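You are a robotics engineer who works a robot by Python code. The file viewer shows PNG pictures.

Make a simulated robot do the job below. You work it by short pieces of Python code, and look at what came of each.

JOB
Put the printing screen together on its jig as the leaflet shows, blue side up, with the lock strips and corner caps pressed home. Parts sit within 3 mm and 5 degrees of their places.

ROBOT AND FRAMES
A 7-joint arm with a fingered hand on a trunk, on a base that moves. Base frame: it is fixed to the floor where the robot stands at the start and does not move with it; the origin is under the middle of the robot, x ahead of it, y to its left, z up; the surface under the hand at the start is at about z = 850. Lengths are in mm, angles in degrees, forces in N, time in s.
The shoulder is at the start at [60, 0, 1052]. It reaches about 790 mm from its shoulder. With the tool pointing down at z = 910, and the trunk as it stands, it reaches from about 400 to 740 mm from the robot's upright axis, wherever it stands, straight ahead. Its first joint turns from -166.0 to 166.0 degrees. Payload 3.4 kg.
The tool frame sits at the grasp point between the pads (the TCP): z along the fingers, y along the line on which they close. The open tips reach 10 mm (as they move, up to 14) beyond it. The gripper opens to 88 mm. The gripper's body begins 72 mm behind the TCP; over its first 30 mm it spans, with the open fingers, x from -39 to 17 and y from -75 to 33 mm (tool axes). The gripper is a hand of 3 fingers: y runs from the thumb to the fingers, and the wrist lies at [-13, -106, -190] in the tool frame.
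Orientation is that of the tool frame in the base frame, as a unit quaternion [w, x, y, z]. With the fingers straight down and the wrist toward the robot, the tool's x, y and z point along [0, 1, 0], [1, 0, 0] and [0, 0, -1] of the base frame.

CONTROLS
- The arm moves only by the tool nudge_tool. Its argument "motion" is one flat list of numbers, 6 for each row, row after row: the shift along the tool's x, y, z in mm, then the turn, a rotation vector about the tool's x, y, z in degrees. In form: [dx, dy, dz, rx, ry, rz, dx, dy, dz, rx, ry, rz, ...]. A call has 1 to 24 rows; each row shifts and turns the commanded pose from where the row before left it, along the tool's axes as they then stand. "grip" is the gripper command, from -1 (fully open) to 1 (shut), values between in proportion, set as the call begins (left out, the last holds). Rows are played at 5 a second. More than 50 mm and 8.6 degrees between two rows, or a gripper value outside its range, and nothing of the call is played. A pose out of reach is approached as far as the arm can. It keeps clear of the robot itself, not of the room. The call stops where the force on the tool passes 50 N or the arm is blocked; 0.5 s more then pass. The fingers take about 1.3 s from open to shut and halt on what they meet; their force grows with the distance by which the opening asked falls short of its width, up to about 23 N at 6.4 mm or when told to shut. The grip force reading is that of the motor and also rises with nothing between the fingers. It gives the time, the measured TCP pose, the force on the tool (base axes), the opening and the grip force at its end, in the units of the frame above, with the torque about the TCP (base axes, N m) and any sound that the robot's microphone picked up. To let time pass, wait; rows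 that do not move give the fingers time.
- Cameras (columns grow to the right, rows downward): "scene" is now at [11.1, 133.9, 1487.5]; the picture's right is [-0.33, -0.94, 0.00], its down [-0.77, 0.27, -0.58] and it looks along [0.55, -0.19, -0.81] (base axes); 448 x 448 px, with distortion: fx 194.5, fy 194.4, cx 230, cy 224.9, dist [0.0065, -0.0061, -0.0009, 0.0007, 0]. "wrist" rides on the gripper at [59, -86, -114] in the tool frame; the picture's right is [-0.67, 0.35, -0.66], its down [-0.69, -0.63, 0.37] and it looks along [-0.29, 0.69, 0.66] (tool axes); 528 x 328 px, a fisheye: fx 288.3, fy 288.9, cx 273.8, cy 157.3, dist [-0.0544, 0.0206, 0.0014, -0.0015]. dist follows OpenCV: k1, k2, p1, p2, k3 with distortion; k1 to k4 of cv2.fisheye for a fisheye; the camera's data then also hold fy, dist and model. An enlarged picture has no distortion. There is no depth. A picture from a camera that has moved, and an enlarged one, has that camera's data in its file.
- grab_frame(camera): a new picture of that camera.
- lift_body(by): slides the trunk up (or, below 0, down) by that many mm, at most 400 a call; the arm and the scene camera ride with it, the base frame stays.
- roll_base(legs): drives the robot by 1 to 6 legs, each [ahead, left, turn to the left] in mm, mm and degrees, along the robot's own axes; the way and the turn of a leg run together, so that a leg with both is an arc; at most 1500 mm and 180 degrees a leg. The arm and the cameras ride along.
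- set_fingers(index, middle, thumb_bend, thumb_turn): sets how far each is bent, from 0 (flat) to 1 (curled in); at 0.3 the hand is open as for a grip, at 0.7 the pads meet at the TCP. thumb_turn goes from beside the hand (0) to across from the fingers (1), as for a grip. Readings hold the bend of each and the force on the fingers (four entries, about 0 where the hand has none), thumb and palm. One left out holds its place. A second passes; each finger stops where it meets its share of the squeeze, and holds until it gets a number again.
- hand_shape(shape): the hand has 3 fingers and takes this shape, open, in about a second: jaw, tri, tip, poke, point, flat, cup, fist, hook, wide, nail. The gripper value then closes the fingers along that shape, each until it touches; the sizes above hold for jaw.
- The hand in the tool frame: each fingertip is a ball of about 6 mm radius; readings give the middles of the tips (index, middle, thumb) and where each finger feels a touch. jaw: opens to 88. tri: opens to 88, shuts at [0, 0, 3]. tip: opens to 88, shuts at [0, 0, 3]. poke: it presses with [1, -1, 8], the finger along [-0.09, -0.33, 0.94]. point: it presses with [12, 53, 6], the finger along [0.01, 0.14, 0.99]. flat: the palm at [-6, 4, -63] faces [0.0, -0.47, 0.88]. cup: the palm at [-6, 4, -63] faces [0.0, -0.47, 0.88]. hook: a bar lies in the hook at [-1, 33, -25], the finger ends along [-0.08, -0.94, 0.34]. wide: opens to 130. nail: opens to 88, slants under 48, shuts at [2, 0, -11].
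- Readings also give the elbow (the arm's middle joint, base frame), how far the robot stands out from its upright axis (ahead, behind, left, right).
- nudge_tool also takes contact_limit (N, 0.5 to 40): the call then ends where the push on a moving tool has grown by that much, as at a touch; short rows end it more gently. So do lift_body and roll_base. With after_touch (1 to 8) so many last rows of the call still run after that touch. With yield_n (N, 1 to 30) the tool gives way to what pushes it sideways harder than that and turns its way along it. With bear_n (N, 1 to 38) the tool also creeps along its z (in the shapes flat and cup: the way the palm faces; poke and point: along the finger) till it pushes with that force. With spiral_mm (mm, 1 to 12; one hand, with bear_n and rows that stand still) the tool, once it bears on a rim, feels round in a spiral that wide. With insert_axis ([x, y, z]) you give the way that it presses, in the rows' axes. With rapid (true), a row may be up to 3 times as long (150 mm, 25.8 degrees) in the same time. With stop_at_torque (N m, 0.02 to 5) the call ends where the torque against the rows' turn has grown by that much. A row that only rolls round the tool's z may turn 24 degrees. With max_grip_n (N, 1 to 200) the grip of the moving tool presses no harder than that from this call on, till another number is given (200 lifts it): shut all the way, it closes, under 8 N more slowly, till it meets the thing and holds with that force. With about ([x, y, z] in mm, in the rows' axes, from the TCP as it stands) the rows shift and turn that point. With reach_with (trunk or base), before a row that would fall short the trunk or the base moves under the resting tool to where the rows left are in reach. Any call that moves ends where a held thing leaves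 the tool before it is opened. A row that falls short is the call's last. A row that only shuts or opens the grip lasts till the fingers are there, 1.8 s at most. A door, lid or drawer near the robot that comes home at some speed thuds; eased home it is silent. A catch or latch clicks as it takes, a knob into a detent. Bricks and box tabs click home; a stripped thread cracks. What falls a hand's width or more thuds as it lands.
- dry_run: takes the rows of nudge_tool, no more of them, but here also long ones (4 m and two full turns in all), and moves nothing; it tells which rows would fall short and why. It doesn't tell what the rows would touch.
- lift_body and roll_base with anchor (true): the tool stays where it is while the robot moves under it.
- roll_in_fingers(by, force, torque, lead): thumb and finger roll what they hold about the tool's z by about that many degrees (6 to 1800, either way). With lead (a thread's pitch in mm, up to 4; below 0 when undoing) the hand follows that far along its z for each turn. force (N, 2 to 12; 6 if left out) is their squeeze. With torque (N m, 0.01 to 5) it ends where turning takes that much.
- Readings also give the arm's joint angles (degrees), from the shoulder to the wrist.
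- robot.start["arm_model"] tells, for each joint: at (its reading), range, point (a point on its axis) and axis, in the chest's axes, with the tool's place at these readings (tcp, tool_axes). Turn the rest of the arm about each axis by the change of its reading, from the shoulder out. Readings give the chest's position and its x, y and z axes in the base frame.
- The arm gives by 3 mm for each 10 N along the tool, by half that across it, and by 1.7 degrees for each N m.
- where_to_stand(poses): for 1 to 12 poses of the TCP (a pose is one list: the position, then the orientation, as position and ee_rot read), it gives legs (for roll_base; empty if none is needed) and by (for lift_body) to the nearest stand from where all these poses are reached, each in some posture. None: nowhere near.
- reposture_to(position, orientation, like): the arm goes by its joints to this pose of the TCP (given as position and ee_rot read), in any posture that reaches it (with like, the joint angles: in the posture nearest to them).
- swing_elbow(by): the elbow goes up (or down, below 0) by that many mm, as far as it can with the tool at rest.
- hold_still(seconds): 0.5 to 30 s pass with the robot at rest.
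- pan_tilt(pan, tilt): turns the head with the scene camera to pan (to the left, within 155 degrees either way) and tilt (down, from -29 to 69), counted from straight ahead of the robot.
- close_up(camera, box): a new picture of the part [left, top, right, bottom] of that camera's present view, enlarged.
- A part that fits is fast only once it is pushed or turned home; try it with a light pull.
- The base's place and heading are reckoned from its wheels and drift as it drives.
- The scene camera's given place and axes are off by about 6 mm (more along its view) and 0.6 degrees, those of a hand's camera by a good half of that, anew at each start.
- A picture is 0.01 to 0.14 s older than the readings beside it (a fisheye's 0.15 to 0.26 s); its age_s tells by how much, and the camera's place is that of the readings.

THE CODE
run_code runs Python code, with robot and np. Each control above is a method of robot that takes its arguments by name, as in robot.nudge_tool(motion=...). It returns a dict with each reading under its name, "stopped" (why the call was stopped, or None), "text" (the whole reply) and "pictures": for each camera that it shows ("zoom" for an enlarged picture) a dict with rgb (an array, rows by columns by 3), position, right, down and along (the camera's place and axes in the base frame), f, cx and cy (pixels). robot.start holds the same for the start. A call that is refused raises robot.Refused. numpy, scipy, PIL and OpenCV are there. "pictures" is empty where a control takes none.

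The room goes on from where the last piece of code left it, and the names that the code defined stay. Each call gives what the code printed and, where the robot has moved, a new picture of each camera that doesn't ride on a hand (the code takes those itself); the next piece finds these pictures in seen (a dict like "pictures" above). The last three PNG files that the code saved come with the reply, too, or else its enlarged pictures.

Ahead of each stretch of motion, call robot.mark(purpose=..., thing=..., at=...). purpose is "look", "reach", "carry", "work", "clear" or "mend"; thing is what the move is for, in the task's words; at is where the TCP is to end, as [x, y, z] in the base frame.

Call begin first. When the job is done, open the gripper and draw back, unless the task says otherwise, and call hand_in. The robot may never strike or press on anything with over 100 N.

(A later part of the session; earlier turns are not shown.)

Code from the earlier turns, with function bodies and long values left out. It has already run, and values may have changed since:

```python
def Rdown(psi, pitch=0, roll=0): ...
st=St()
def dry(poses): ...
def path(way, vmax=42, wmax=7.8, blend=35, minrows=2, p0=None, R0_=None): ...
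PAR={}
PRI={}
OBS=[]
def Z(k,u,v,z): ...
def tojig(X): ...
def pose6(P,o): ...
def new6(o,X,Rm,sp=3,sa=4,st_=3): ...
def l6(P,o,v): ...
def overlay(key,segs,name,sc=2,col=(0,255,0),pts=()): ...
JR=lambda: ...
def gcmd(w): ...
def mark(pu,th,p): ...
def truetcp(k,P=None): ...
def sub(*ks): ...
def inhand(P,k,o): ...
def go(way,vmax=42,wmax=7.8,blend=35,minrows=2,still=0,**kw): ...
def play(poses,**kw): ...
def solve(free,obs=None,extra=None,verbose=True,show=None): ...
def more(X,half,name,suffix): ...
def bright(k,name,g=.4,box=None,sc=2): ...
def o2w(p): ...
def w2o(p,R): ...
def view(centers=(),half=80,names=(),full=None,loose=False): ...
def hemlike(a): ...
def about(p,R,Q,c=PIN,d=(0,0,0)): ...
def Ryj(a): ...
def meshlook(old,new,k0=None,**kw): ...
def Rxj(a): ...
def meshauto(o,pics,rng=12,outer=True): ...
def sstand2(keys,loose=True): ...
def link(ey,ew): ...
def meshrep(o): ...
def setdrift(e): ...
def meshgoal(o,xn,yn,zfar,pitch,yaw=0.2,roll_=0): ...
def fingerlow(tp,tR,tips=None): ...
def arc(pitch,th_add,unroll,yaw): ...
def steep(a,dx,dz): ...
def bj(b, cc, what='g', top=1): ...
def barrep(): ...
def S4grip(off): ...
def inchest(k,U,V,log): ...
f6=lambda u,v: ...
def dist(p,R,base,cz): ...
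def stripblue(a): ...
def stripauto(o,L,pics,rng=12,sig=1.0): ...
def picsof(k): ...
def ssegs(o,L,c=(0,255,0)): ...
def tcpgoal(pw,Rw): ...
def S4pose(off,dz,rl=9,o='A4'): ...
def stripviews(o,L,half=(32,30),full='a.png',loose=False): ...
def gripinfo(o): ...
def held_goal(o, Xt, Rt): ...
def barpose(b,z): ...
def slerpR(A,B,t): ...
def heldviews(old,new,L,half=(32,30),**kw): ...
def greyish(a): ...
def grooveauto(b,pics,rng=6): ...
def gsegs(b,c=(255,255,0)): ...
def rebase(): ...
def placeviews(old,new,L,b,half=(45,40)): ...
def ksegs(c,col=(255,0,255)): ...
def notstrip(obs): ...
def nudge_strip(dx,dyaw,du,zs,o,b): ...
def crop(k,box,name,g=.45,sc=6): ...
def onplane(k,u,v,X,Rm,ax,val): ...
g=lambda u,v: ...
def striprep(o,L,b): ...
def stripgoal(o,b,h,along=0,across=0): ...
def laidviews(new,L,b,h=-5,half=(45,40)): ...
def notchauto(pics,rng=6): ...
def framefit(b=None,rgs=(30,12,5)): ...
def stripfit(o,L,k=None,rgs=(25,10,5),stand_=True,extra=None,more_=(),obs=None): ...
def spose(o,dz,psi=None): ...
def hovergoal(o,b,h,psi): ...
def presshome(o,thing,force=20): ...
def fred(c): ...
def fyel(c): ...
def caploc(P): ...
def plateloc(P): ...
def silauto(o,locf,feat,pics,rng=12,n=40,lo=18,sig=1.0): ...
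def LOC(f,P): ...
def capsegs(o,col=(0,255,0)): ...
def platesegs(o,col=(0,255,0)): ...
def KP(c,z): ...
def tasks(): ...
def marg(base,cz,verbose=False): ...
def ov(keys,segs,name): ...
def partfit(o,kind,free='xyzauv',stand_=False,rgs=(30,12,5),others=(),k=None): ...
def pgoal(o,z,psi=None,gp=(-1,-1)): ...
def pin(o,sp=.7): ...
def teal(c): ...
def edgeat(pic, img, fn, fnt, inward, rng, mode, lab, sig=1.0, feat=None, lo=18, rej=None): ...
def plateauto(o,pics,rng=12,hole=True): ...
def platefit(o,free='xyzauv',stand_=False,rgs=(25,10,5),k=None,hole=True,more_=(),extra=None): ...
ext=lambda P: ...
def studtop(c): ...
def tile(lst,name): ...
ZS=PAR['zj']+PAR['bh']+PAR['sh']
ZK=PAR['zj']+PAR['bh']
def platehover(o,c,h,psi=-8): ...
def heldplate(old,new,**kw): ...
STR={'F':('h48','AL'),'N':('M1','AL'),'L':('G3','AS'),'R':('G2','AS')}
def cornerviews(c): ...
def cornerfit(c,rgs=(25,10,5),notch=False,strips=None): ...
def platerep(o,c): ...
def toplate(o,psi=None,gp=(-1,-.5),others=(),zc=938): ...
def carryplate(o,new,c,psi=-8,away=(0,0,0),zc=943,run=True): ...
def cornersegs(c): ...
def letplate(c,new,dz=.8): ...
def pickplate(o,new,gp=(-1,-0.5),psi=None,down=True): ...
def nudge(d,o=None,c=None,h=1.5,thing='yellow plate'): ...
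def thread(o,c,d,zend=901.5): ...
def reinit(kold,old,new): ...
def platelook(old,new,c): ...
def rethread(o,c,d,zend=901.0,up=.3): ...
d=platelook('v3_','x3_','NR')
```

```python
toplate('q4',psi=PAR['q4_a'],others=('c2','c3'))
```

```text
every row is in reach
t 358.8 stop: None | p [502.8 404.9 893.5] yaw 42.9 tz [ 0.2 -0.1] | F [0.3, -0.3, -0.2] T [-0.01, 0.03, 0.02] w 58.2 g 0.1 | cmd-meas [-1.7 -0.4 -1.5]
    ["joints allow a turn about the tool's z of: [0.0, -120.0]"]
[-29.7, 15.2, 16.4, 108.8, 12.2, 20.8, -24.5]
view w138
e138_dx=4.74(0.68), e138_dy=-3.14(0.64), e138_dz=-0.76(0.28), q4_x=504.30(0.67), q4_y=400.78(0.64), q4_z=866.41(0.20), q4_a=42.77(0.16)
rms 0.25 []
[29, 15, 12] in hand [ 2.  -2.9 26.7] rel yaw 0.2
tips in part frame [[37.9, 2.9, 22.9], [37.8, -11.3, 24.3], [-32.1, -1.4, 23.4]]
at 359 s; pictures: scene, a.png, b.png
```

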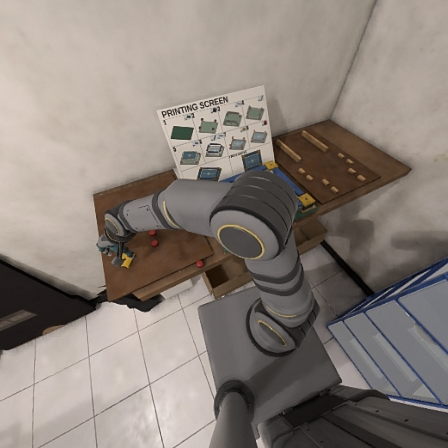

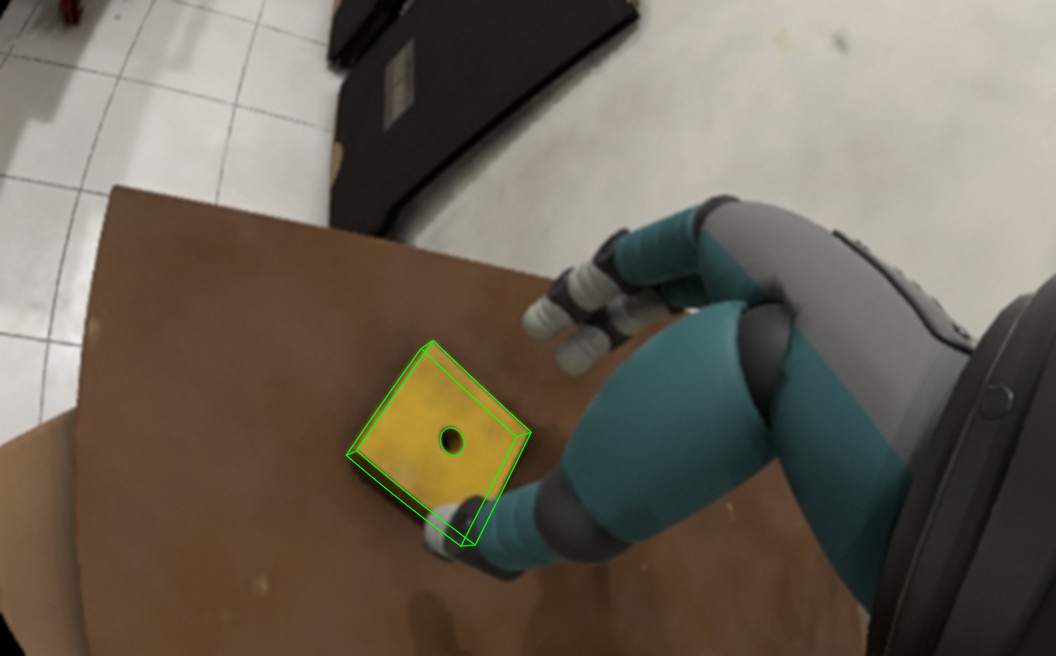

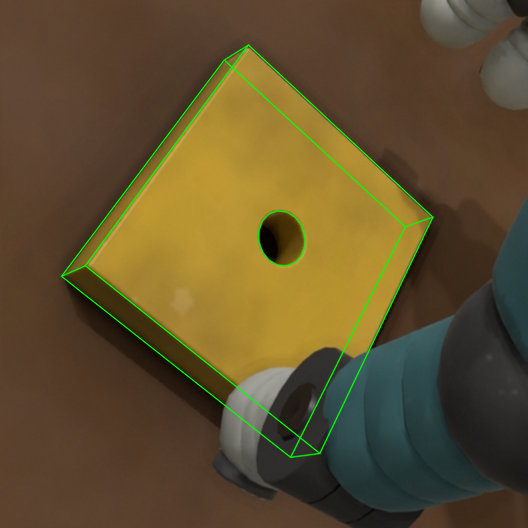

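```python
if pickplate('q4','r4'): d=carryplate('r4','t4','NL',psi=82)
```

```text
[ -3.8   0.5 -21.2]
t 361.2 stop: stopped in row 7: the force on the tool changed by as much as was asked; the commanded pose now lies on the row's line, as far along as the tool got | p [499.4 405.8 868.7] yaw 42.8 tz [-0.2  0.1] | F [-0.3, 0.1, 1.3] T [0.0, -0.01, 0.03] w 58.1 g 0.1 | cmd-meas [ 1.4 -1.2 -0.7]
    ["joints allow a turn about the tool's z of: [0.0, -130.0]", "stopped in row 7: the force on the tool changed by as much as was asked; the commanded pose now lies on the row's line, as far along as the tool got"]
[0.1, 0.3, 0.1, 0.0, 0.0, 0.1] None
t 362.6 stop: None | p [499.1 405.3 868.9] yaw 42.8 tz [-0.2  0.1] | F [-0.1, -0.5, 1.7] T [0.03, 0.01, 0.01] w 39.6 g 8.6 | cmd-meas [ 1.7 -0.7 -1.2]
    ['touch: [[6.3, 22.4, 5.3], [-9.0, 20.3, 3.4], [0.1, -23.6, 2.8]]', "joints allow a turn about the tool's z of: [0.0, -130.0]"]
[[5.6, 25.1, 2.5], [-8.4, 25.8, 2.8], [-0.2, -27.4, 3.4]] [5.0, 2.1, 0.0, 0.1, 6.6, 0.1]
view w139
r4_x=502.82(0.25), r4_y=400.80(0.07), r4_z=866.49(0.34), r4_a=42.08(0.18), r4_u=0.21(0.35), r4_v=-0.15(0.30)
rms 0.27 []
[19, 12, 14] in hand [-1.6 -1.3  2.4] rel yaw -0.4
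tips in part frame [[26.3, 7.4, -0.2], [27.1, -6.6, -0.5], [-26.2, 1.2, -0.9]]
15 every row is in reach
t 366.7 stop: None | p [373.1  92.  923.5] yaw 83.0 tz [ 0.2 -0.4] | F [0.2, 0.1, 0.2] T [0.0, 0.03, 0.04] w 38.4 g 9.5 | cmd-meas [-2.2  1.4  1.3]
    ['touch: [[6.2, 21.5, 4.3], [-9.2, 20.5, 3.0], [1.4, -23.7, 3.6]]', "joints allow a turn about the tool's z of: [60.0, -80.0]"]
[7.0, -1.6, -7.2, 122.6, 34.1, 77.7, -126.2] [5.5, 2.9, 0.0, 0.0, 8.5, 0.0]
view w140
e140_dx=-0.14(0.12), e140_dy=-1.13(0.09), e140_dz=-1.05(0.23), e140_rz=-0.53(0.04)
rms 0.58 []
mesh 36 notch 0 strips [34, 16]
t4_x=374.17(0.13), t4_y=88.70(0.17), t4_z=921.79(0.26), t4_a=81.35(0.14), t4_u=-0.12(0.29), t4_v=1.75(0.24)
rms 0.76 [('w140a', 'autot4', [4.2, 0.0]), ('w140a', 'autot4', [-2.9, 0.0]), ('w140b', 'autot4', [-3.0, 0.0])]
[37, 23, 24] in hand [-1.3 -1.7  1.6] rel yaw -1.1
hole bottom vs stud top (jig x,y,up) [ 0.4 -1.3  4.4] dyaw -0.8 u -0.1 v 1.8 above block 21.9
at 367 s; pictures: scene, a.png, b.png
```

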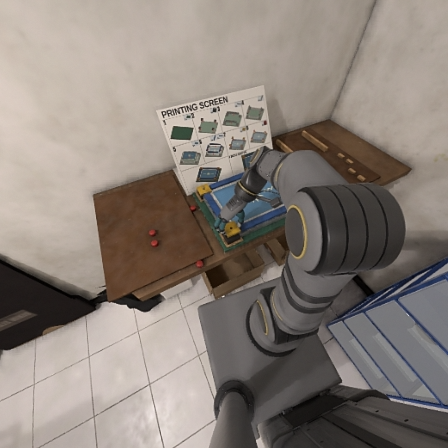

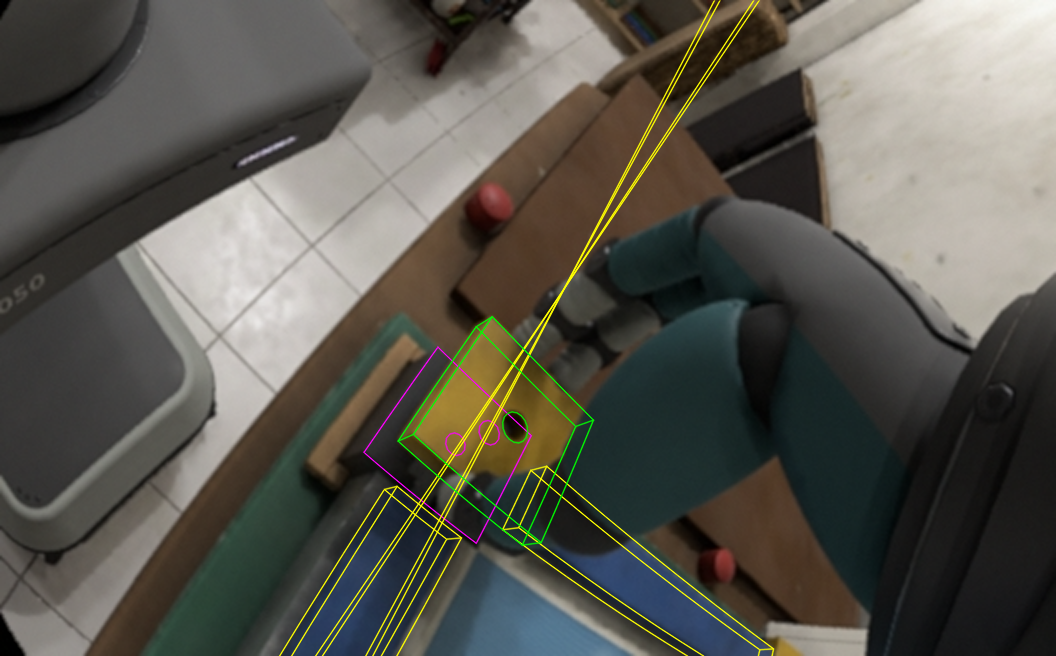

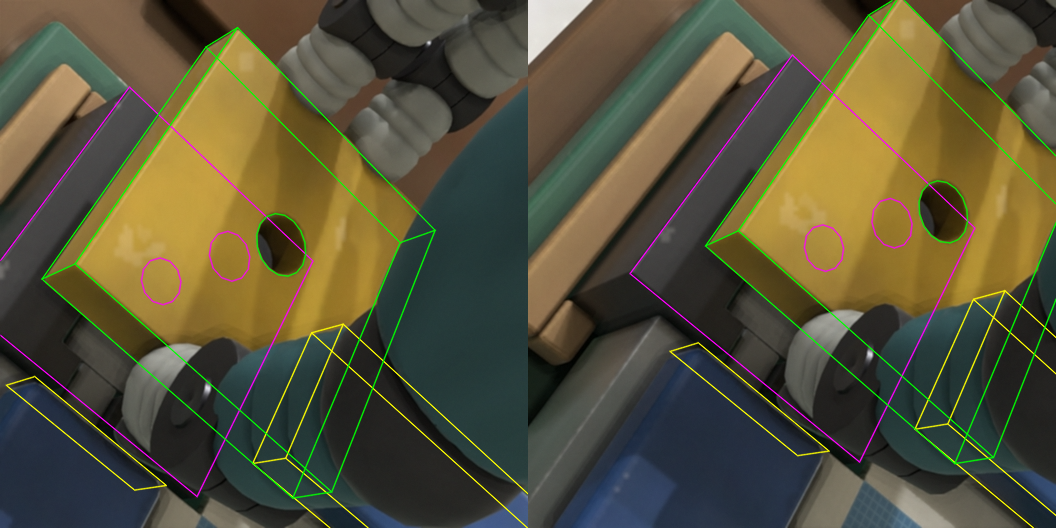

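```python
nudge(d*[.85,.85,1],'t4','NL',1.5)
d=platelook('t4','u4','NL')
if np.hypot(*d[:2])<1.0:
    thread('u4','NL',d*[.5,.5,1]); d=platelook('u4','v4_','NL')
```

```text
t 367.5 stop: None | p [372.2  93.5 921.4] yaw 83.9 tz [ 0.1 -0.2] | F [1.0, 0.4, -1.0] T [0.02, 0.02, 0.02] w 39.2 g 9.3 | cmd-meas [-1.   0.3 -0.9]
    ['touch: [[5.4, 21.0, 3.2], [-8.9, 20.9, 2.7], [0.3, -22.7, 2.0]]', "joints allow a turn about the tool's z of: [60.0, -80.0]"]
view w141
e141_dx=1.23(0.10), e141_dy=-1.73(0.08), e141_dz=-0.91(0.22), e141_rz=-0.92(0.04)
rms 0.55 []
mesh 37 notch 0 strips [39, 16]
u4_x=375.53(0.13), u4_y=89.79(0.17), u4_z=919.77(0.26), u4_a=81.96(0.14), u4_u=1.34(0.29), u4_v=1.19(0.24)
rms 0.73 [('w141a', 'autou4', [3.6, 0.0]), ('w141a', 'autou4', [-3.3, 0.0]), ('w141b', 'autou4', [-3.6, 0.0])]
[38, 23, 25] in hand [-1.8 -1.7  1.4] rel yaw -1.1
hole bottom vs stud top (jig x,y,up) [1.4 0.  2.4] dyaw -0.2 u 1.3 v 1.2 above block 19.9
at 367 s; pictures: scene, a.png, b.png
```

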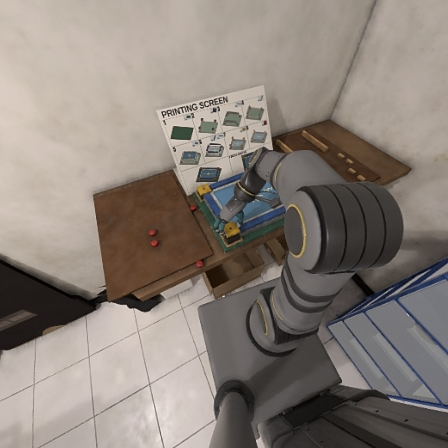

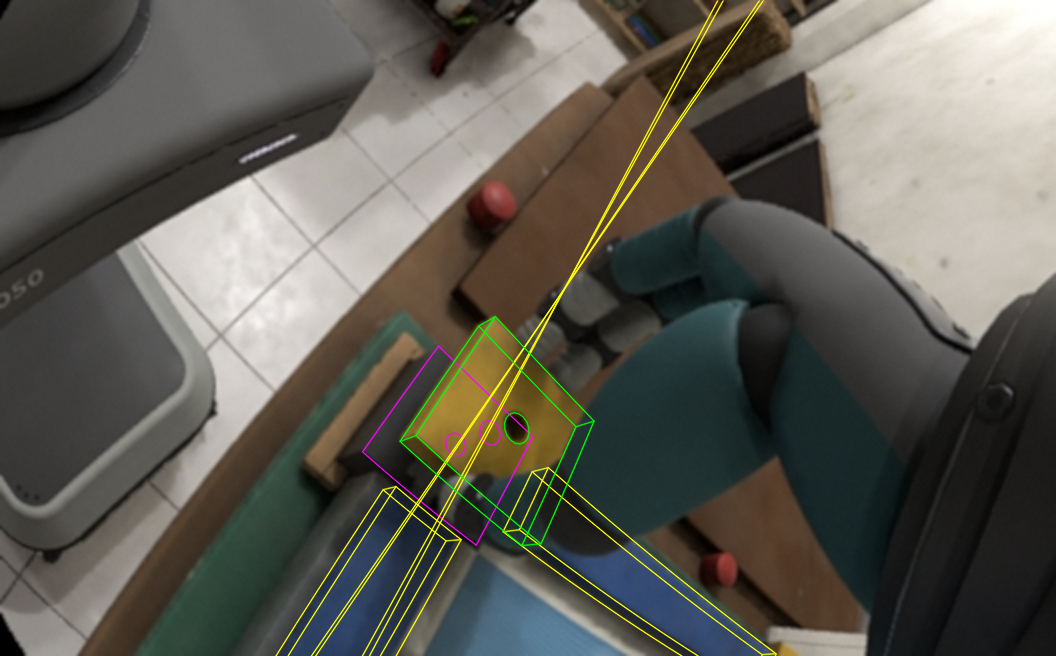

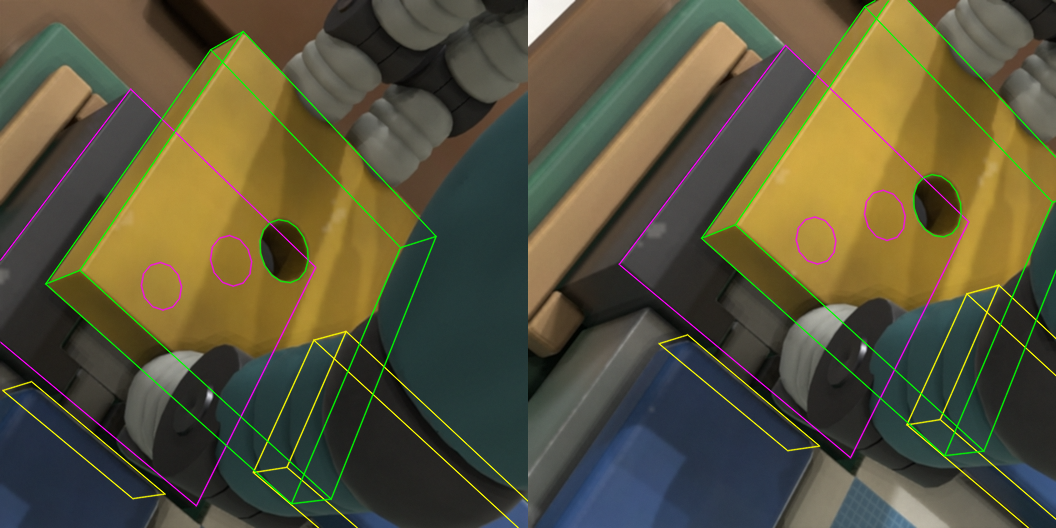

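```python
thread('u4','NL',d*[.9,.9,1]); d=platelook('u4','v4_','NL')
```

```text
t 369.5 stop: stopped in row 6: the force on the tool changed by as much as was asked; the commanded pose now lies on the row's line, as far along as the tool got | p [370.9  94.  912.3] yaw 83.9 tz [ 0.1 -0.5] | F [-0.1, -0.3, 2.2] T [-0.03, 0.01, -0.01] w 39.2 g 8.6 | cmd-meas [ 0.2 -0.  -0.7]
    ['touch: [[5.3, 20.2, 2.8], [-10.0, 20.7, 2.6], [-0.1, -24.3, 3.8]]', "joints allow a turn about the tool's z of: [60.0, -80.0]", "stopped in row 6: the force on the tool changed by as much as was asked; the commanded pose now lies on the row's line, as far along as the tool got"]
[5.8, 3.0, 0.1, 0.0, 10.2, 0.1] [[5.3, 20.2, 2.8], [-10.0, 20.7, 2.6], [-0.1, -24.3, 3.8]]
view w142
e142_dx=1.18(0.11), e142_dy=-1.18(0.08), e142_dz=-0.70(0.21), e142_rz=-0.50(0.05)
rms 0.74 [('w142', 'autoM1', [-3.9, 0.0]), ('w142', 'autoM1', [-3.9, 0.0])]
mesh 32 notch 0 strips [29, 18]
v4__x=373.98(0.12), v4__y=89.62(0.16), v4__z=909.96(0.26), v4__a=82.46(0.13), v4__u=1.55(0.27), v4__v=1.42(0.23)
rms 0.79 [('w142a', 'autov4_', [-3.7, 0.0]), ('w142b', 'autov4_', [3.7, 0.0]), ('w142b', 'autov4_', [-3.7, 0.0])]
[39, 24, 25] in hand [-1.7 -2.   1. ] rel yaw -1.0
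hole bottom vs stud top (jig x,y,up) [-0.1 -0.4 -7.4] dyaw 0.3 u 1.5 v 1.4 above block 10.1
at 369 s; pictures: scene, a.png, b.png
```

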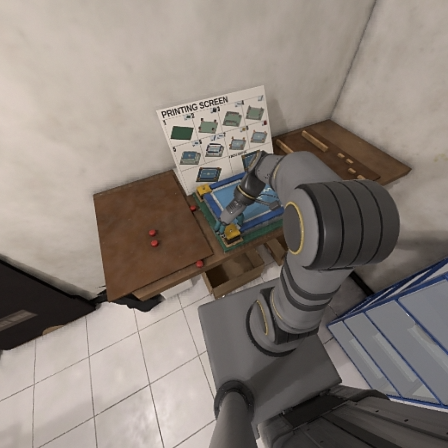

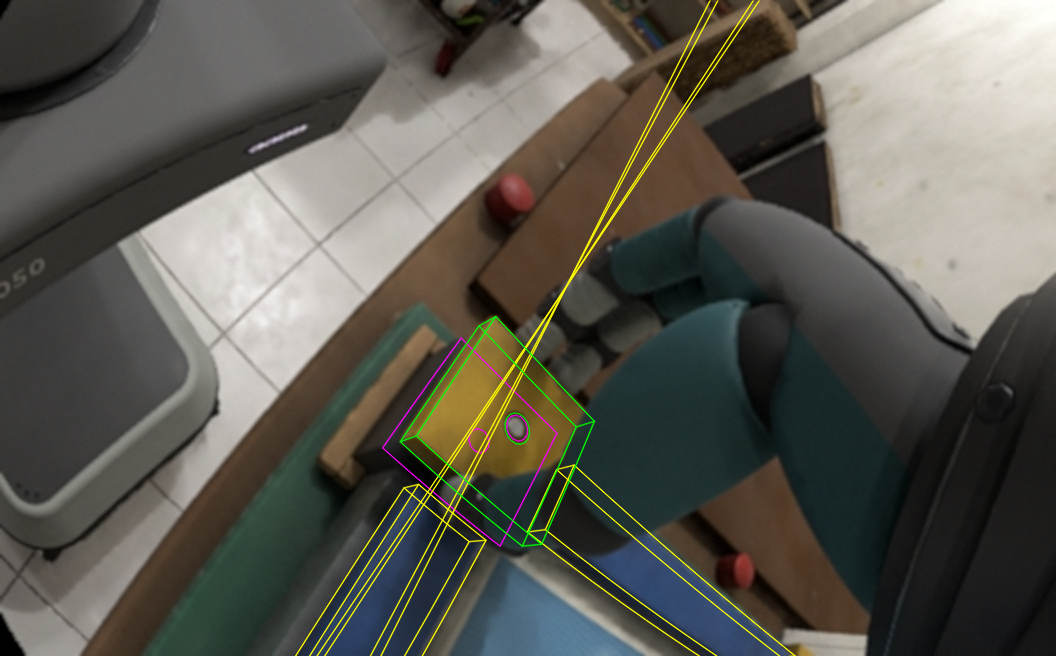

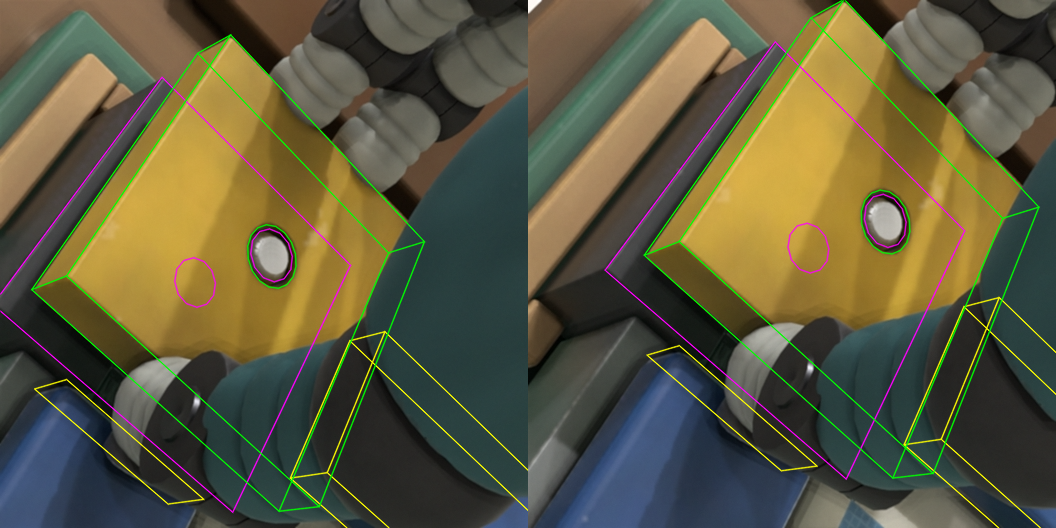

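```python
letplate('NL','PNL',1.2)
more(pose6(PAR,'c1')[0]-[0,0,7],30,None,'h'); more(pose6(PAR,'c4')[0]-[0,0,7],24,None,'i'); ov([st.k+'h',st.k+'i'],capsegs('c1')+capsegs('c4'),'c.png')
```

```text
t 370.4 stop: None | p [371.2  93.6 913.8] yaw 84.0 tz [ 0.1 -0.2] | F [0.2, -0.8, 0.1] T [0.01, -0.01, -0.04] w 48.8 g 0.1 | cmd-meas [-0.4  0.3 -1.7]
    ["joints allow a turn about the tool's z of: [60.0, -80.0]"]
view w143
e143_dx=0.58(0.09), e143_dy=-1.43(0.09), e143_dz=-1.09(0.19), e143_rz=-0.46(0.06)
rms 0.62 []
mesh 27 notch 0 strips [39, 17]
PNL_x=374.02(0.12), PNL_y=89.86(0.17), PNL_z=900.94(0.30), PNL_a=-5.71(0.11), PNL_u=-0.64(0.26), PNL_v=0.60(0.21)
rms 0.44 []
[53, 26, 0] in hand [-2.1 -1.3 11.2] rel yaw 0.7
hole bottom vs stud top (jig x,y,up) [ -0.   -0.1 -16.4] dyaw 2.2 u -0.6 v 0.6 above block 1.0
at 370 s; pictures: scene, a.png, b.png, c.png
```

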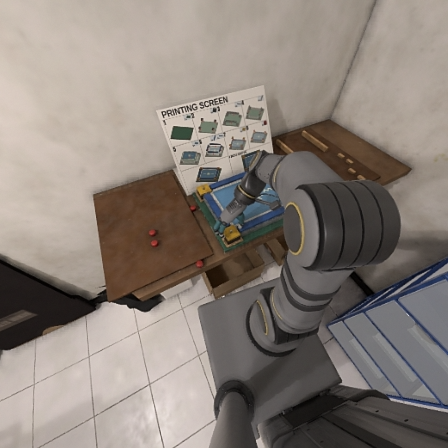

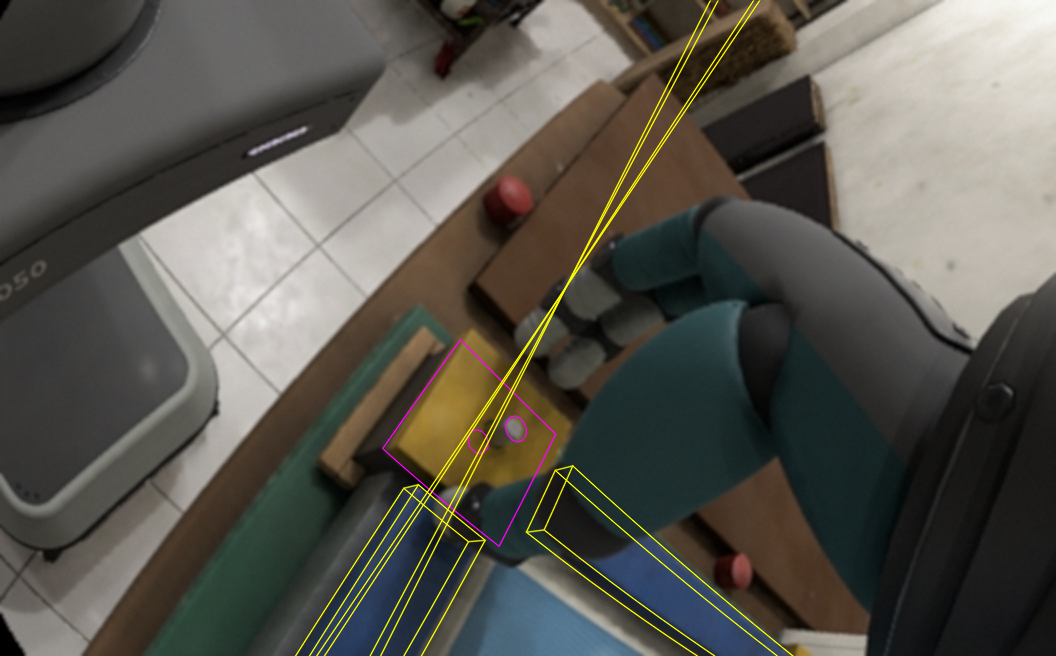

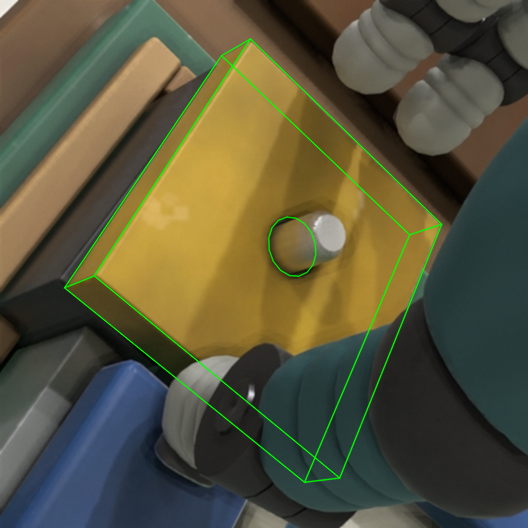

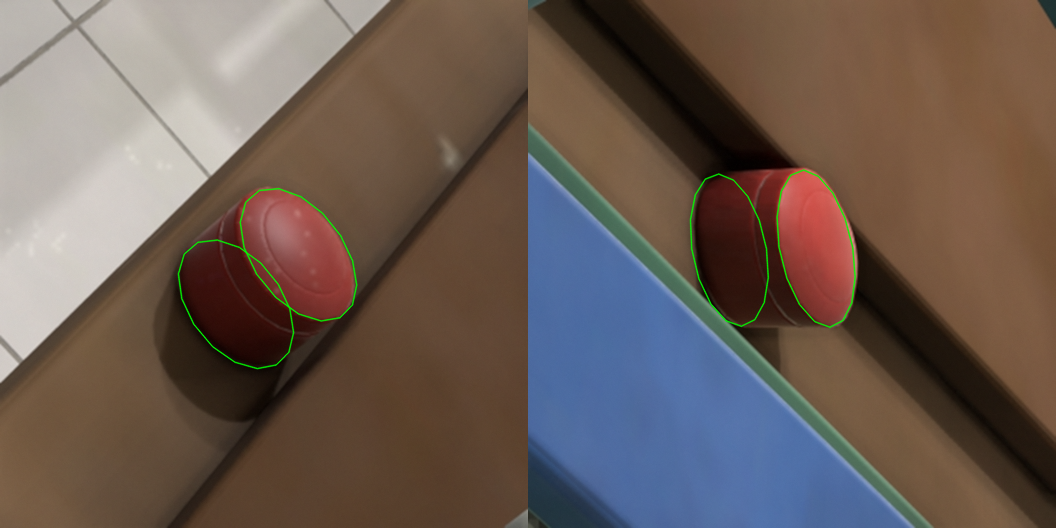

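```python
for o,pic in (('c1','w143h'),('c4','w143i')):
    for rg in (12,5):
        n=silauto(o,caploc,fred,[pic],rg); PRI[o+'_x']=(PAR[o+'_x'],1); PRI[o+'_y']=(PAR[o+'_y'],1)
        solve([o+'_x',o+'_y'],[x for x in OBS if x[5]=='auto'+o and x[0] in (pic,'w99g')],verbose=rg==5)
    print(o,tojig(pose6(PAR,o)[0]).round(1))
for u,v in ((527,92),(400,243),(168,527)): print('near edge',tojig(Z('w143h',2*u,2*v,858.5)).round(1))
for u,v in ((57,0),(380,320),(527,483)): print('right edge',tojig(Z('w143i',2*u,2*v,858.5)).round(1))
for u,v in ((0,125),(395,527)): print('jig edge',tojig(Z('w143i',2*u,2*v,868.5)).round(1))
for u,v in ((0,383),(388,0)): print('table edge',tojig(Z('w143h',2*u,2*v,848.4)).round(1))
bright('w143h','a.png',g=.6); bright('w143i','b.png',g=.6)
```

```text
c1_x=358.71(0.02), c1_y=220.55(0.04)
rms 0.98 [('w99g', 'autoc1', [-4.1, 0.0]), ('w99g', 'autoc1', [-3.4, 0.0]), ('w143h', 'autoc1', [3.0, 0.0]), ('w143h', 'autoc1', [2.9, 0.0])]
c1 [-144.1  277.   863.1]
c4_x=568.82(0.06), c4_y=127.15(0.05)
rms 0.81 []
c4 [ 77.1 214.2 863.1]
near edge [-133.5  354.9  858.5]
near edge [-133.9  300.9  858.5]
near edge [-133.8  228.4  858.5]
right edge [ 24.6 217.8 858.5]
right edge [106.  220.1 858.5]
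right edge [148.2 218.9 858.5]
jig edge [  8.  188.2 868.5]
jig edge [ 96.5 187.4 868.5]
table edge [-158.5  234.2  848.4]
table edge [-158.7  356.4  848.4]
at 370 s; pictures: a.png, b.png
```

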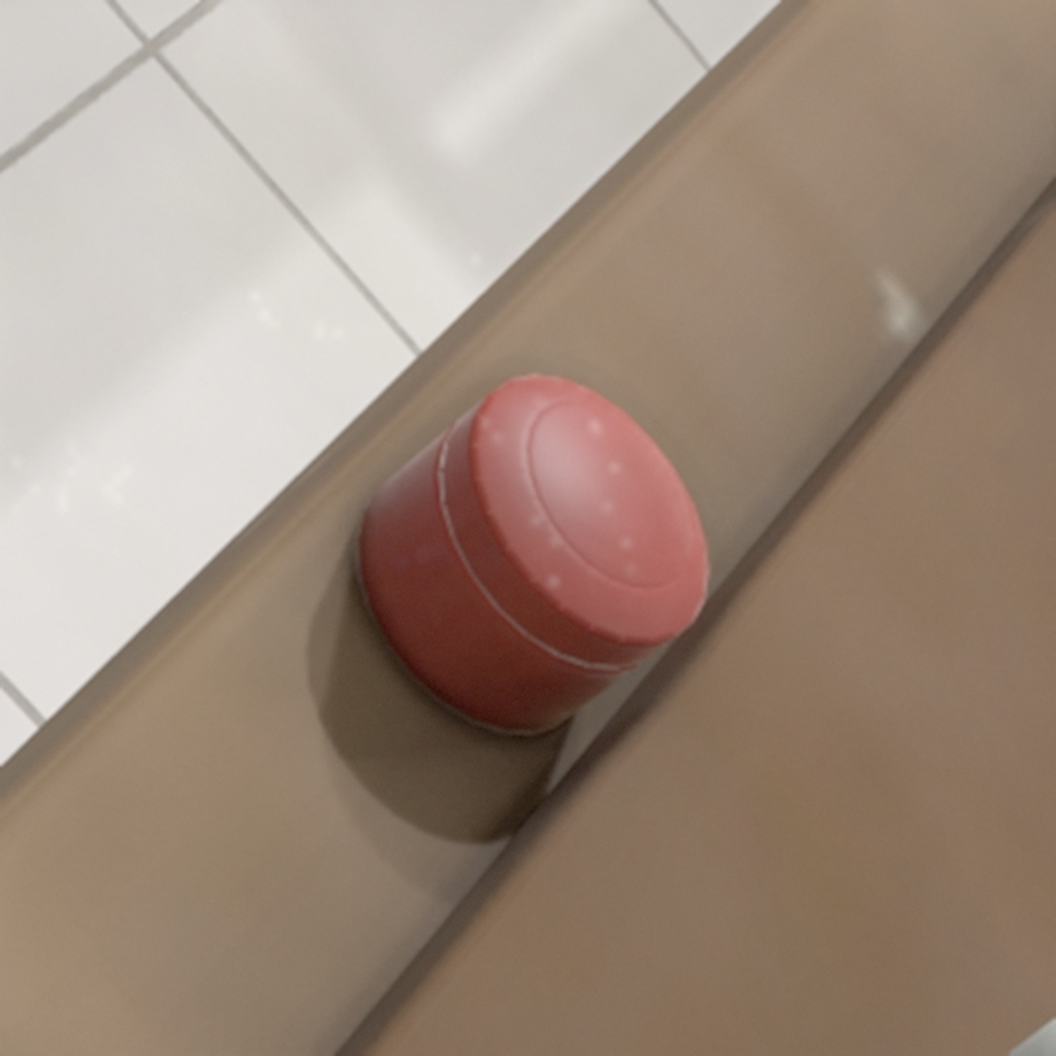

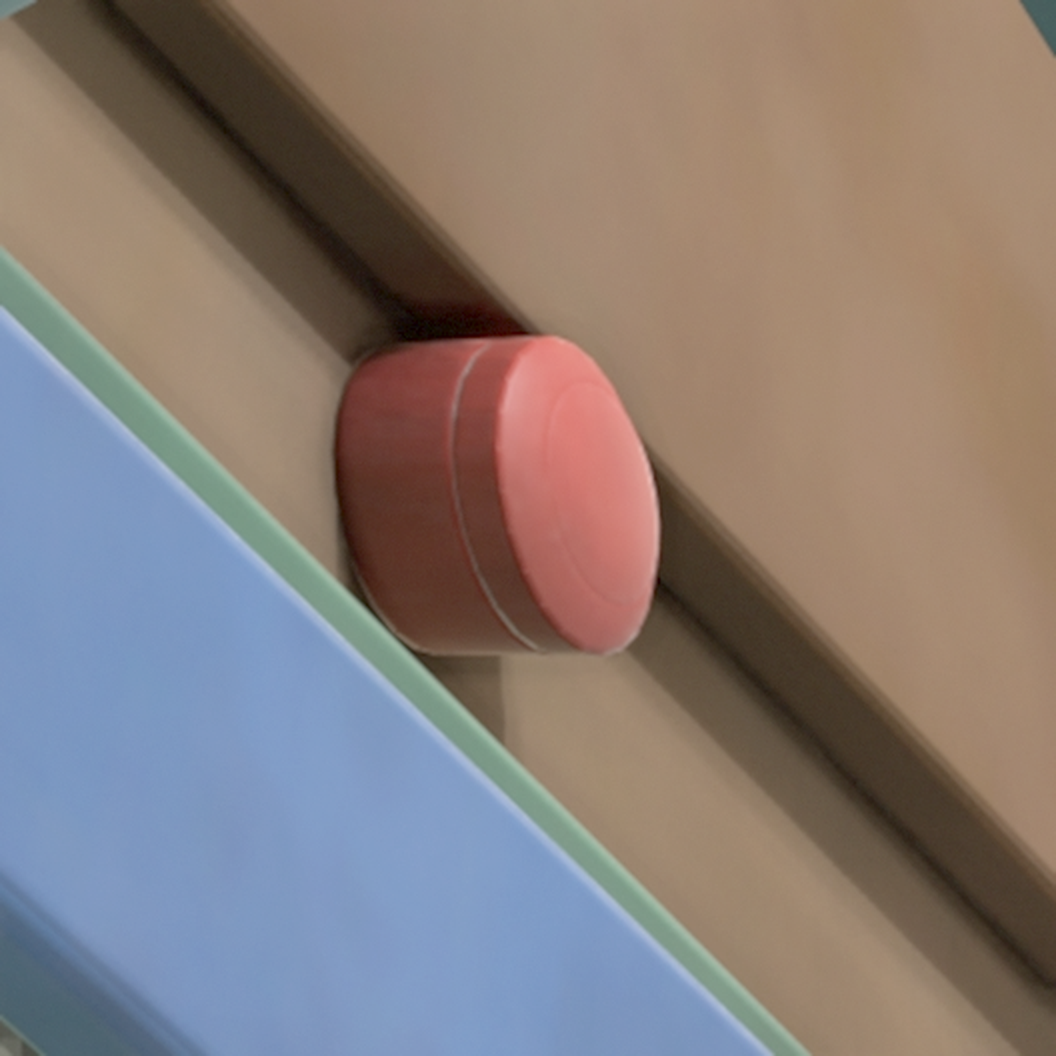

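```python
for u,v in ((195,0),(530,330),(1055,880)): print('right edge',tojig(Z('w143i',u,v,858.5)).round(1))
for u,v in ((1055,205),(690,630),(365,1055)): print('near edge',tojig(Z('w143h',u,v,858.5)).round(1))
def capfit(o,free='xyz',stand_=False,rgs=(30,12,5),k=None,extra=None):
    k=k or st.k; M=[o+'_'+n for n in free]
    for rg in rgs:
        n=silauto(o,caploc,fred,[p for p in picsof(k) if p!=k],rg,n=60)
        solve((st.S if stand_ else [])+M,[x for x in sub(k) if x[5]=='auto'+o],extra=extra,verbose=rg==rgs[-1],show=(st.S[:3] if stand_ else [])+M)
    print(n,'in hand',inhand(PAR,k,o)[0].round(1))
def tocap(o,psi,gx,zc=938,h=24,w=34):
    rebase(); top=PAR[o+'_z']; pg,Rg=pgoal(o,top+h,psi,(gx,-1))
    ps=path([(np.r_[st.cp[:2],zc],st.cR),(np.r_[pg[:2],zc-6],Rg),(pg,Rg)],blend=20); t=dry(ps+[(pg-[0,0,h+2],Rg)]); print(len(ps),t.split('\n')[0])
    if 'every row' not in t: return
    mark('reach','red corner cap',pg)
    r=play(ps[:2]); r=play(ps[2:],grip=gcmd(w)) if not r['stopped'] else r; print(r['joint angles'])
    pin(o,.5); k=view([pose6(PAR,o)[0]-[0,0,7]],half=[36],full='a.png'); capfit(o,'xyz',True); ov([k+'a'],capsegs(o),'b.png')
    tp,tR=truetcp(k); print('tips rel. cap top (jig)',[(JR().T@(tp+tR@np.array(f)-pose6(PAR,o)[0])).round(1).tolist() for f in st.last['fingertips']])
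setdrift('e143')
tocap('c1',96,-3.0)
```

```text
right edge [ 32.5 223.2 858.5]
right edge [ 74.3 224.8 858.5]
right edge [148.1 225.2 858.5]
near edge [-132.3  352.9  858.5]
near edge [-133.5  280.3  858.5]
near edge [-132.4  230.1  858.5]
7 every row is in reach
t 371.3 stop: None | p [368.7 111.1 937.8] yaw 85.4 tz [-0.1 -0.3] | F [0.0, -0.1, -0.4] T [0.0, 0.01, -0.01] w 55.5 g 0.1 | cmd-meas [ 0.3 -0.2 -0.7]
    ["joints allow a turn about the tool's z of: [60.0, -80.0]"]
t 372.9 stop: None | p [354.2 223.8 887.7] yaw 96.3 tz [-0.5  0.1] | F [0.2, -0.4, -0.9] T [-0.01, 0.02, -0.02] w 32.5 g 0.0 | cmd-meas [-0.2 -1.3 -0.6]
    ["joints allow a turn about the tool's z of: [30.0, -100.0]"]
[-5.4, -4.2, 5.4, 133.4, 40.8, 66.1, -123.3]
view w144
e144_dx=2.63(0.49), e144_dy=-1.10(0.49), e144_dz=-1.73(0.29), c1_x=358.62(0.48), c1_y=220.54(0.48), c1_z=863.13(0.20)
rms 0.82 [('w144a', 'autoc1', [-2.8, 0.0])]
42 in hand [-2.3 -1.4 22.5]
tips rel. cap top (jig) [[-12.6, 20.9, 19.6], [1.5, 24.5, 19.2], [2.4, -20.8, 20.3]]
at 373 s; pictures: scene, a.png, b.png
```

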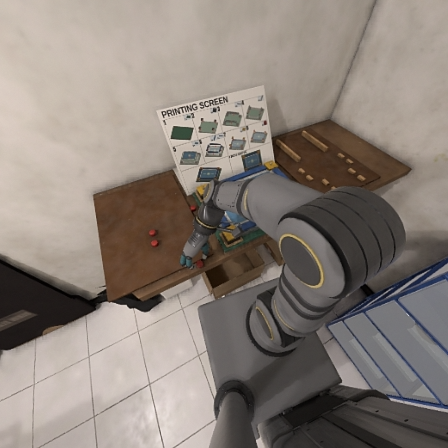

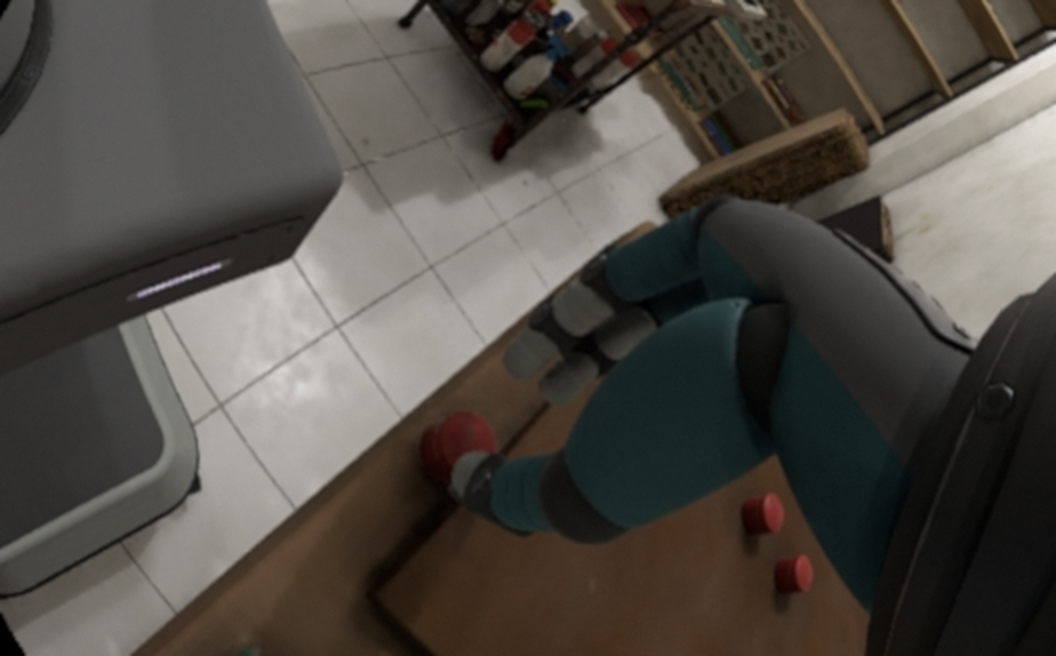

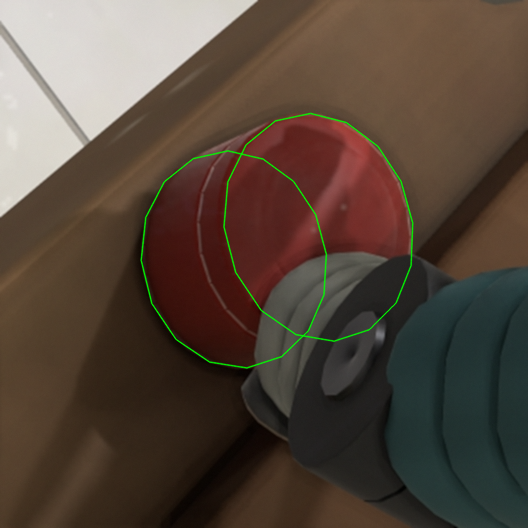

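```python
def pickcap(o,new,psi,gx,zt=-1.5):
    rebase(); pg,Rg=pgoal(o,PAR[o+'_z']+zt,psi,(gx,-1)); print(pg-st.cp)
    mark('reach','red corner cap',pg)
    r=go([(pg,Rg)],vmax=10,contact_limit=2.5); print(r['finger forces'])
    if r['stopped']: return False
    r=play([(st.cp,st.cR)],grip=1,max_grip_n=12); print(r['fingertips'],r['finger forces'])
    X,Rm=pose6(PAR,o); new6(new,X,Rm,sp=3,sa=1,st_=3)
    k=view([X-[0,0,7]],half=[36],full='a.png'); capfit(new,'xyz'); ov([k+'a'],capsegs(new),'b.png'); return True
pickcap('c1','d1',96,-2.7)
```

```text
[ -0.6  -0.4 -24. ]
t 374.4 stop: None | p [353.8 224.2 864.5] yaw 96.7 tz [ 0.  -0.1] | F [-0.2, -0.2, -0.1] T [-0.04, -0.02, -0.02] w 32.6 g 0.1 | cmd-meas [ 0.4 -1.7 -2.9]
    ["joints allow a turn about the tool's z of: [20.0, -160.0]"]
[0.0, 0.0, 0.1, 0.0, 0.0, 0.1]
t 375.8 stop: None | p [353.8 224.2 864.5] yaw 96.7 tz [ 0.1 -0.1] | F [0.2, -0.8, 0.5] T [0.0, 0.01, 0.0] w 14.6 g 8.1 | cmd-meas [ 0.4 -1.7 -2.9]
    ['mean force: [0.12, -0.11, 0.08]', 'touch: [[3.0, 6.7, 2.9], [-8.9, 8.3, 3.8], [-1.2, -11.0, 1.6]]', "joints allow a turn about the tool's z of: [20.0, -160.0]"]
[[5.4, 11.1, 2.3], [-9.2, 12.2, 4.1], [0.0, -16.3, 2.8]] [1.1, 2.1, 0.0, 0.0, 3.4, 0.1]
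view w145
d1_x=359.29(0.09), d1_y=220.19(0.22), d1_z=864.24(0.26)
rms 0.97 [('w145a', 'autod1', [-3.5, 0.0]), ('w145a', 'autod1', [-3.2, 0.0])]
27 in hand [-3.2 -2.2 -0.6]
at 376 s; pictures: scene, a.png, b.png
```

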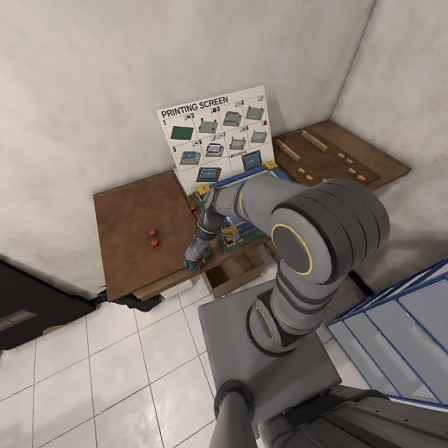

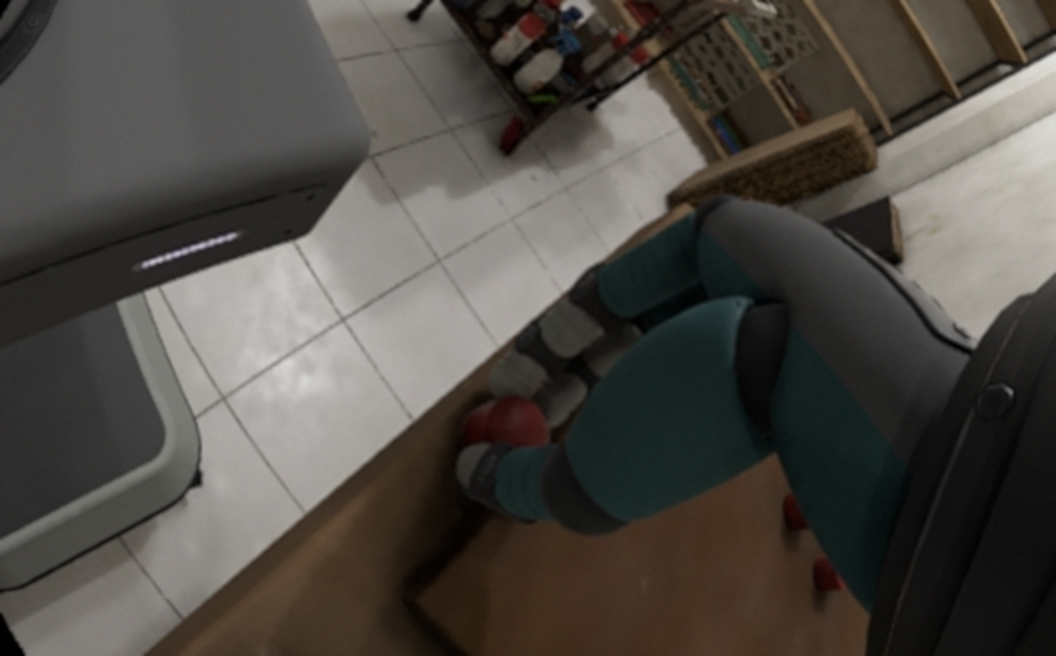

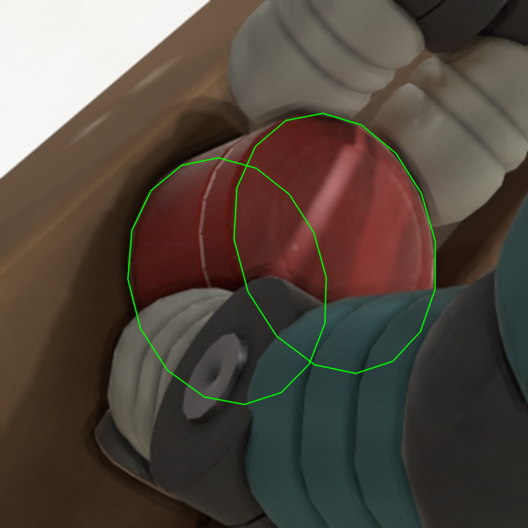

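```python
def caphover(o,c,h,psi):
    a,A=inhand(PAR,st.k,o); R=Rdown(psi); return w2o(KP(c,ZS+PAR['CH']+h)-R@a,R)
def caprep(o,c):
    X=l6(PAR,o,[0,0,-PAR['CH']]); d=JR().T@(X-KP(c,ZS)); print('cap bottom vs stud top (jig x,y,up)',d.round(2),'u %.1f v %.1f'%(PAR[o+'_u'],PAR[o+'_v']),'above plate %.1f'%(X[2]-ZK-7.9)); return d
def cornerfit2(c,rgs=(25,10,5)):
    k=st.k; pics=picsof(k); sl=[STR[b] for b in c]
    for rg in rgs:
        n=meshauto('m13',pics,rg,outer=False); m=[stripauto(o,L,pics,rg) for o,L in sl]; q=plateauto('P'+c,pics,rg,hole=False) if rg<20 else 0
        labs=['auto','autoP'+c]+['auto'+o for o,L in sl]
        solve(st.S,[x for x in sub(k) if x[5] in labs],verbose=rg==rgs[-1],show=st.S[:3]+st.S[5:])
    print('mesh',n,'strips',m,'plate',q)
def caplook(old,new,c,free='xyz',zs=.5):
    ko=st.k; a,A=inhand(PAR,ko,old); k=view([o2w(st.p)+st.R@(a+[0,0,7])],half=[36]); cornerviews(c); cornerfit2(c)
    tp,tR=truetcp(k); new6(new,tp+tR@a,tR@A,sp=2,sa=1,st_=3)
    capfit(new,free,rgs=(20,10,5),extra=lambda P:[(inhand(P,k,new)[0][2]-a[2])/zs]); d=caprep(new,c)
    sg=capsegs(new)+ksegs(c)[4:]+platesegs('P'+c,(255,255,0))[:12]; ov([k+'a',k+'b'],sg,'b.png'); overlay(k,sg,'a.png'); return d
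def carrycap(o,new,c,psi,away=(0,0,0),zc=946,run=True):
    rebase(); pg,Rg=caphover(o,c,4.5,psi); aw=np.array(away,float)
    first=[(st.cp+[0,0,4]+aw*.25,st.cR),(st.cp+[0,0,13]+aw*.6,st.cR),(st.cp+[0,0,28]+aw,st.cR)]
    f=min(.2,40/np.linalg.norm((pg-st.cp)[:2]))
    ps=first+path([(np.r_[st.cp[:2]*(1-f)+pg[:2]*f,zc-2],slerpR(st.cR,Rg,f)),(np.r_[pg[:2],zc],Rg),(pg,Rg)],blend=15,vmax=40,p0=first[-1][0],R0_=st.cR)
    t=dry(ps+[(pg-[0,0,16],Rg)]); print(len(ps),t.split('\n')[0])
    if 'every row' not in t or not run: return
    mark('carry','red corner cap',pg); r=play(ps); print(r['joint angles'],r['finger forces'],r['fingertips'])
    return caplook(o,new,c,zs=1.0)
d=carrycap('d1','f1','NL',92,away=JR()@[-1,0,0])
```

```text
10 every row is in reach
t 378.3 stop: None | p [369.1  93.2 928.3] yaw 92.4 tz [0.3 0.4] | F [-0.3, 0.2, 0.3] T [-0.02, 0.0, 0.03] w 13.5 g 8.4 | cmd-meas [1.  0.1 0.1]
    ['touch: [[2.0, 7.5, 3.0], [-9.5, 9.2, 2.6], [-2.4, -9.9, 1.3]]', "joints allow a turn about the tool's z of: [70.0, -70.0]"]
[5.4, 0.4, -7.7, 119.7, 31.6, 82.6, -132.1] [3.1, 5.0, 0.0, 0.0, 7.3, 0.0] [[5.6, 9.9, 2.8], [-9.3, 12.4, 2.4], [0.9, -13.4, 1.9]]
view w146
e146_dx=1.15(0.07), e146_dy=-2.05(0.07), e146_dz=2.18(0.13), e146_rz=-0.57(0.04)
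rms 0.63 []
mesh 30 strips [39, 18] plate [34, 25, 0]
f1_x=374.77(0.12), f1_y=90.96(0.23), f1_z=930.46(0.29)
rms 1.09 [('w146a', 'autof1', [4.7, 0.0]), ('w146a', 'autof1', [-2.9, 0.0]), ('w146a', 'autof1', [-2.7, 0.0]), ('w146a', 'autof1', [3.0, 0.0]), ('w146b', 'autof1', [-3.6, 0.0]), ('w146b', 'autof1', [-3.3, 0.0])]
58 in hand [-4.9 -0.   0.1]
cap bottom vs stud top (jig x,y,up) [0.7 1.3 6. ] u 0.3 v -0.3 above plate 15.5
at 378 s; pictures: scene, b.png, a.png
```

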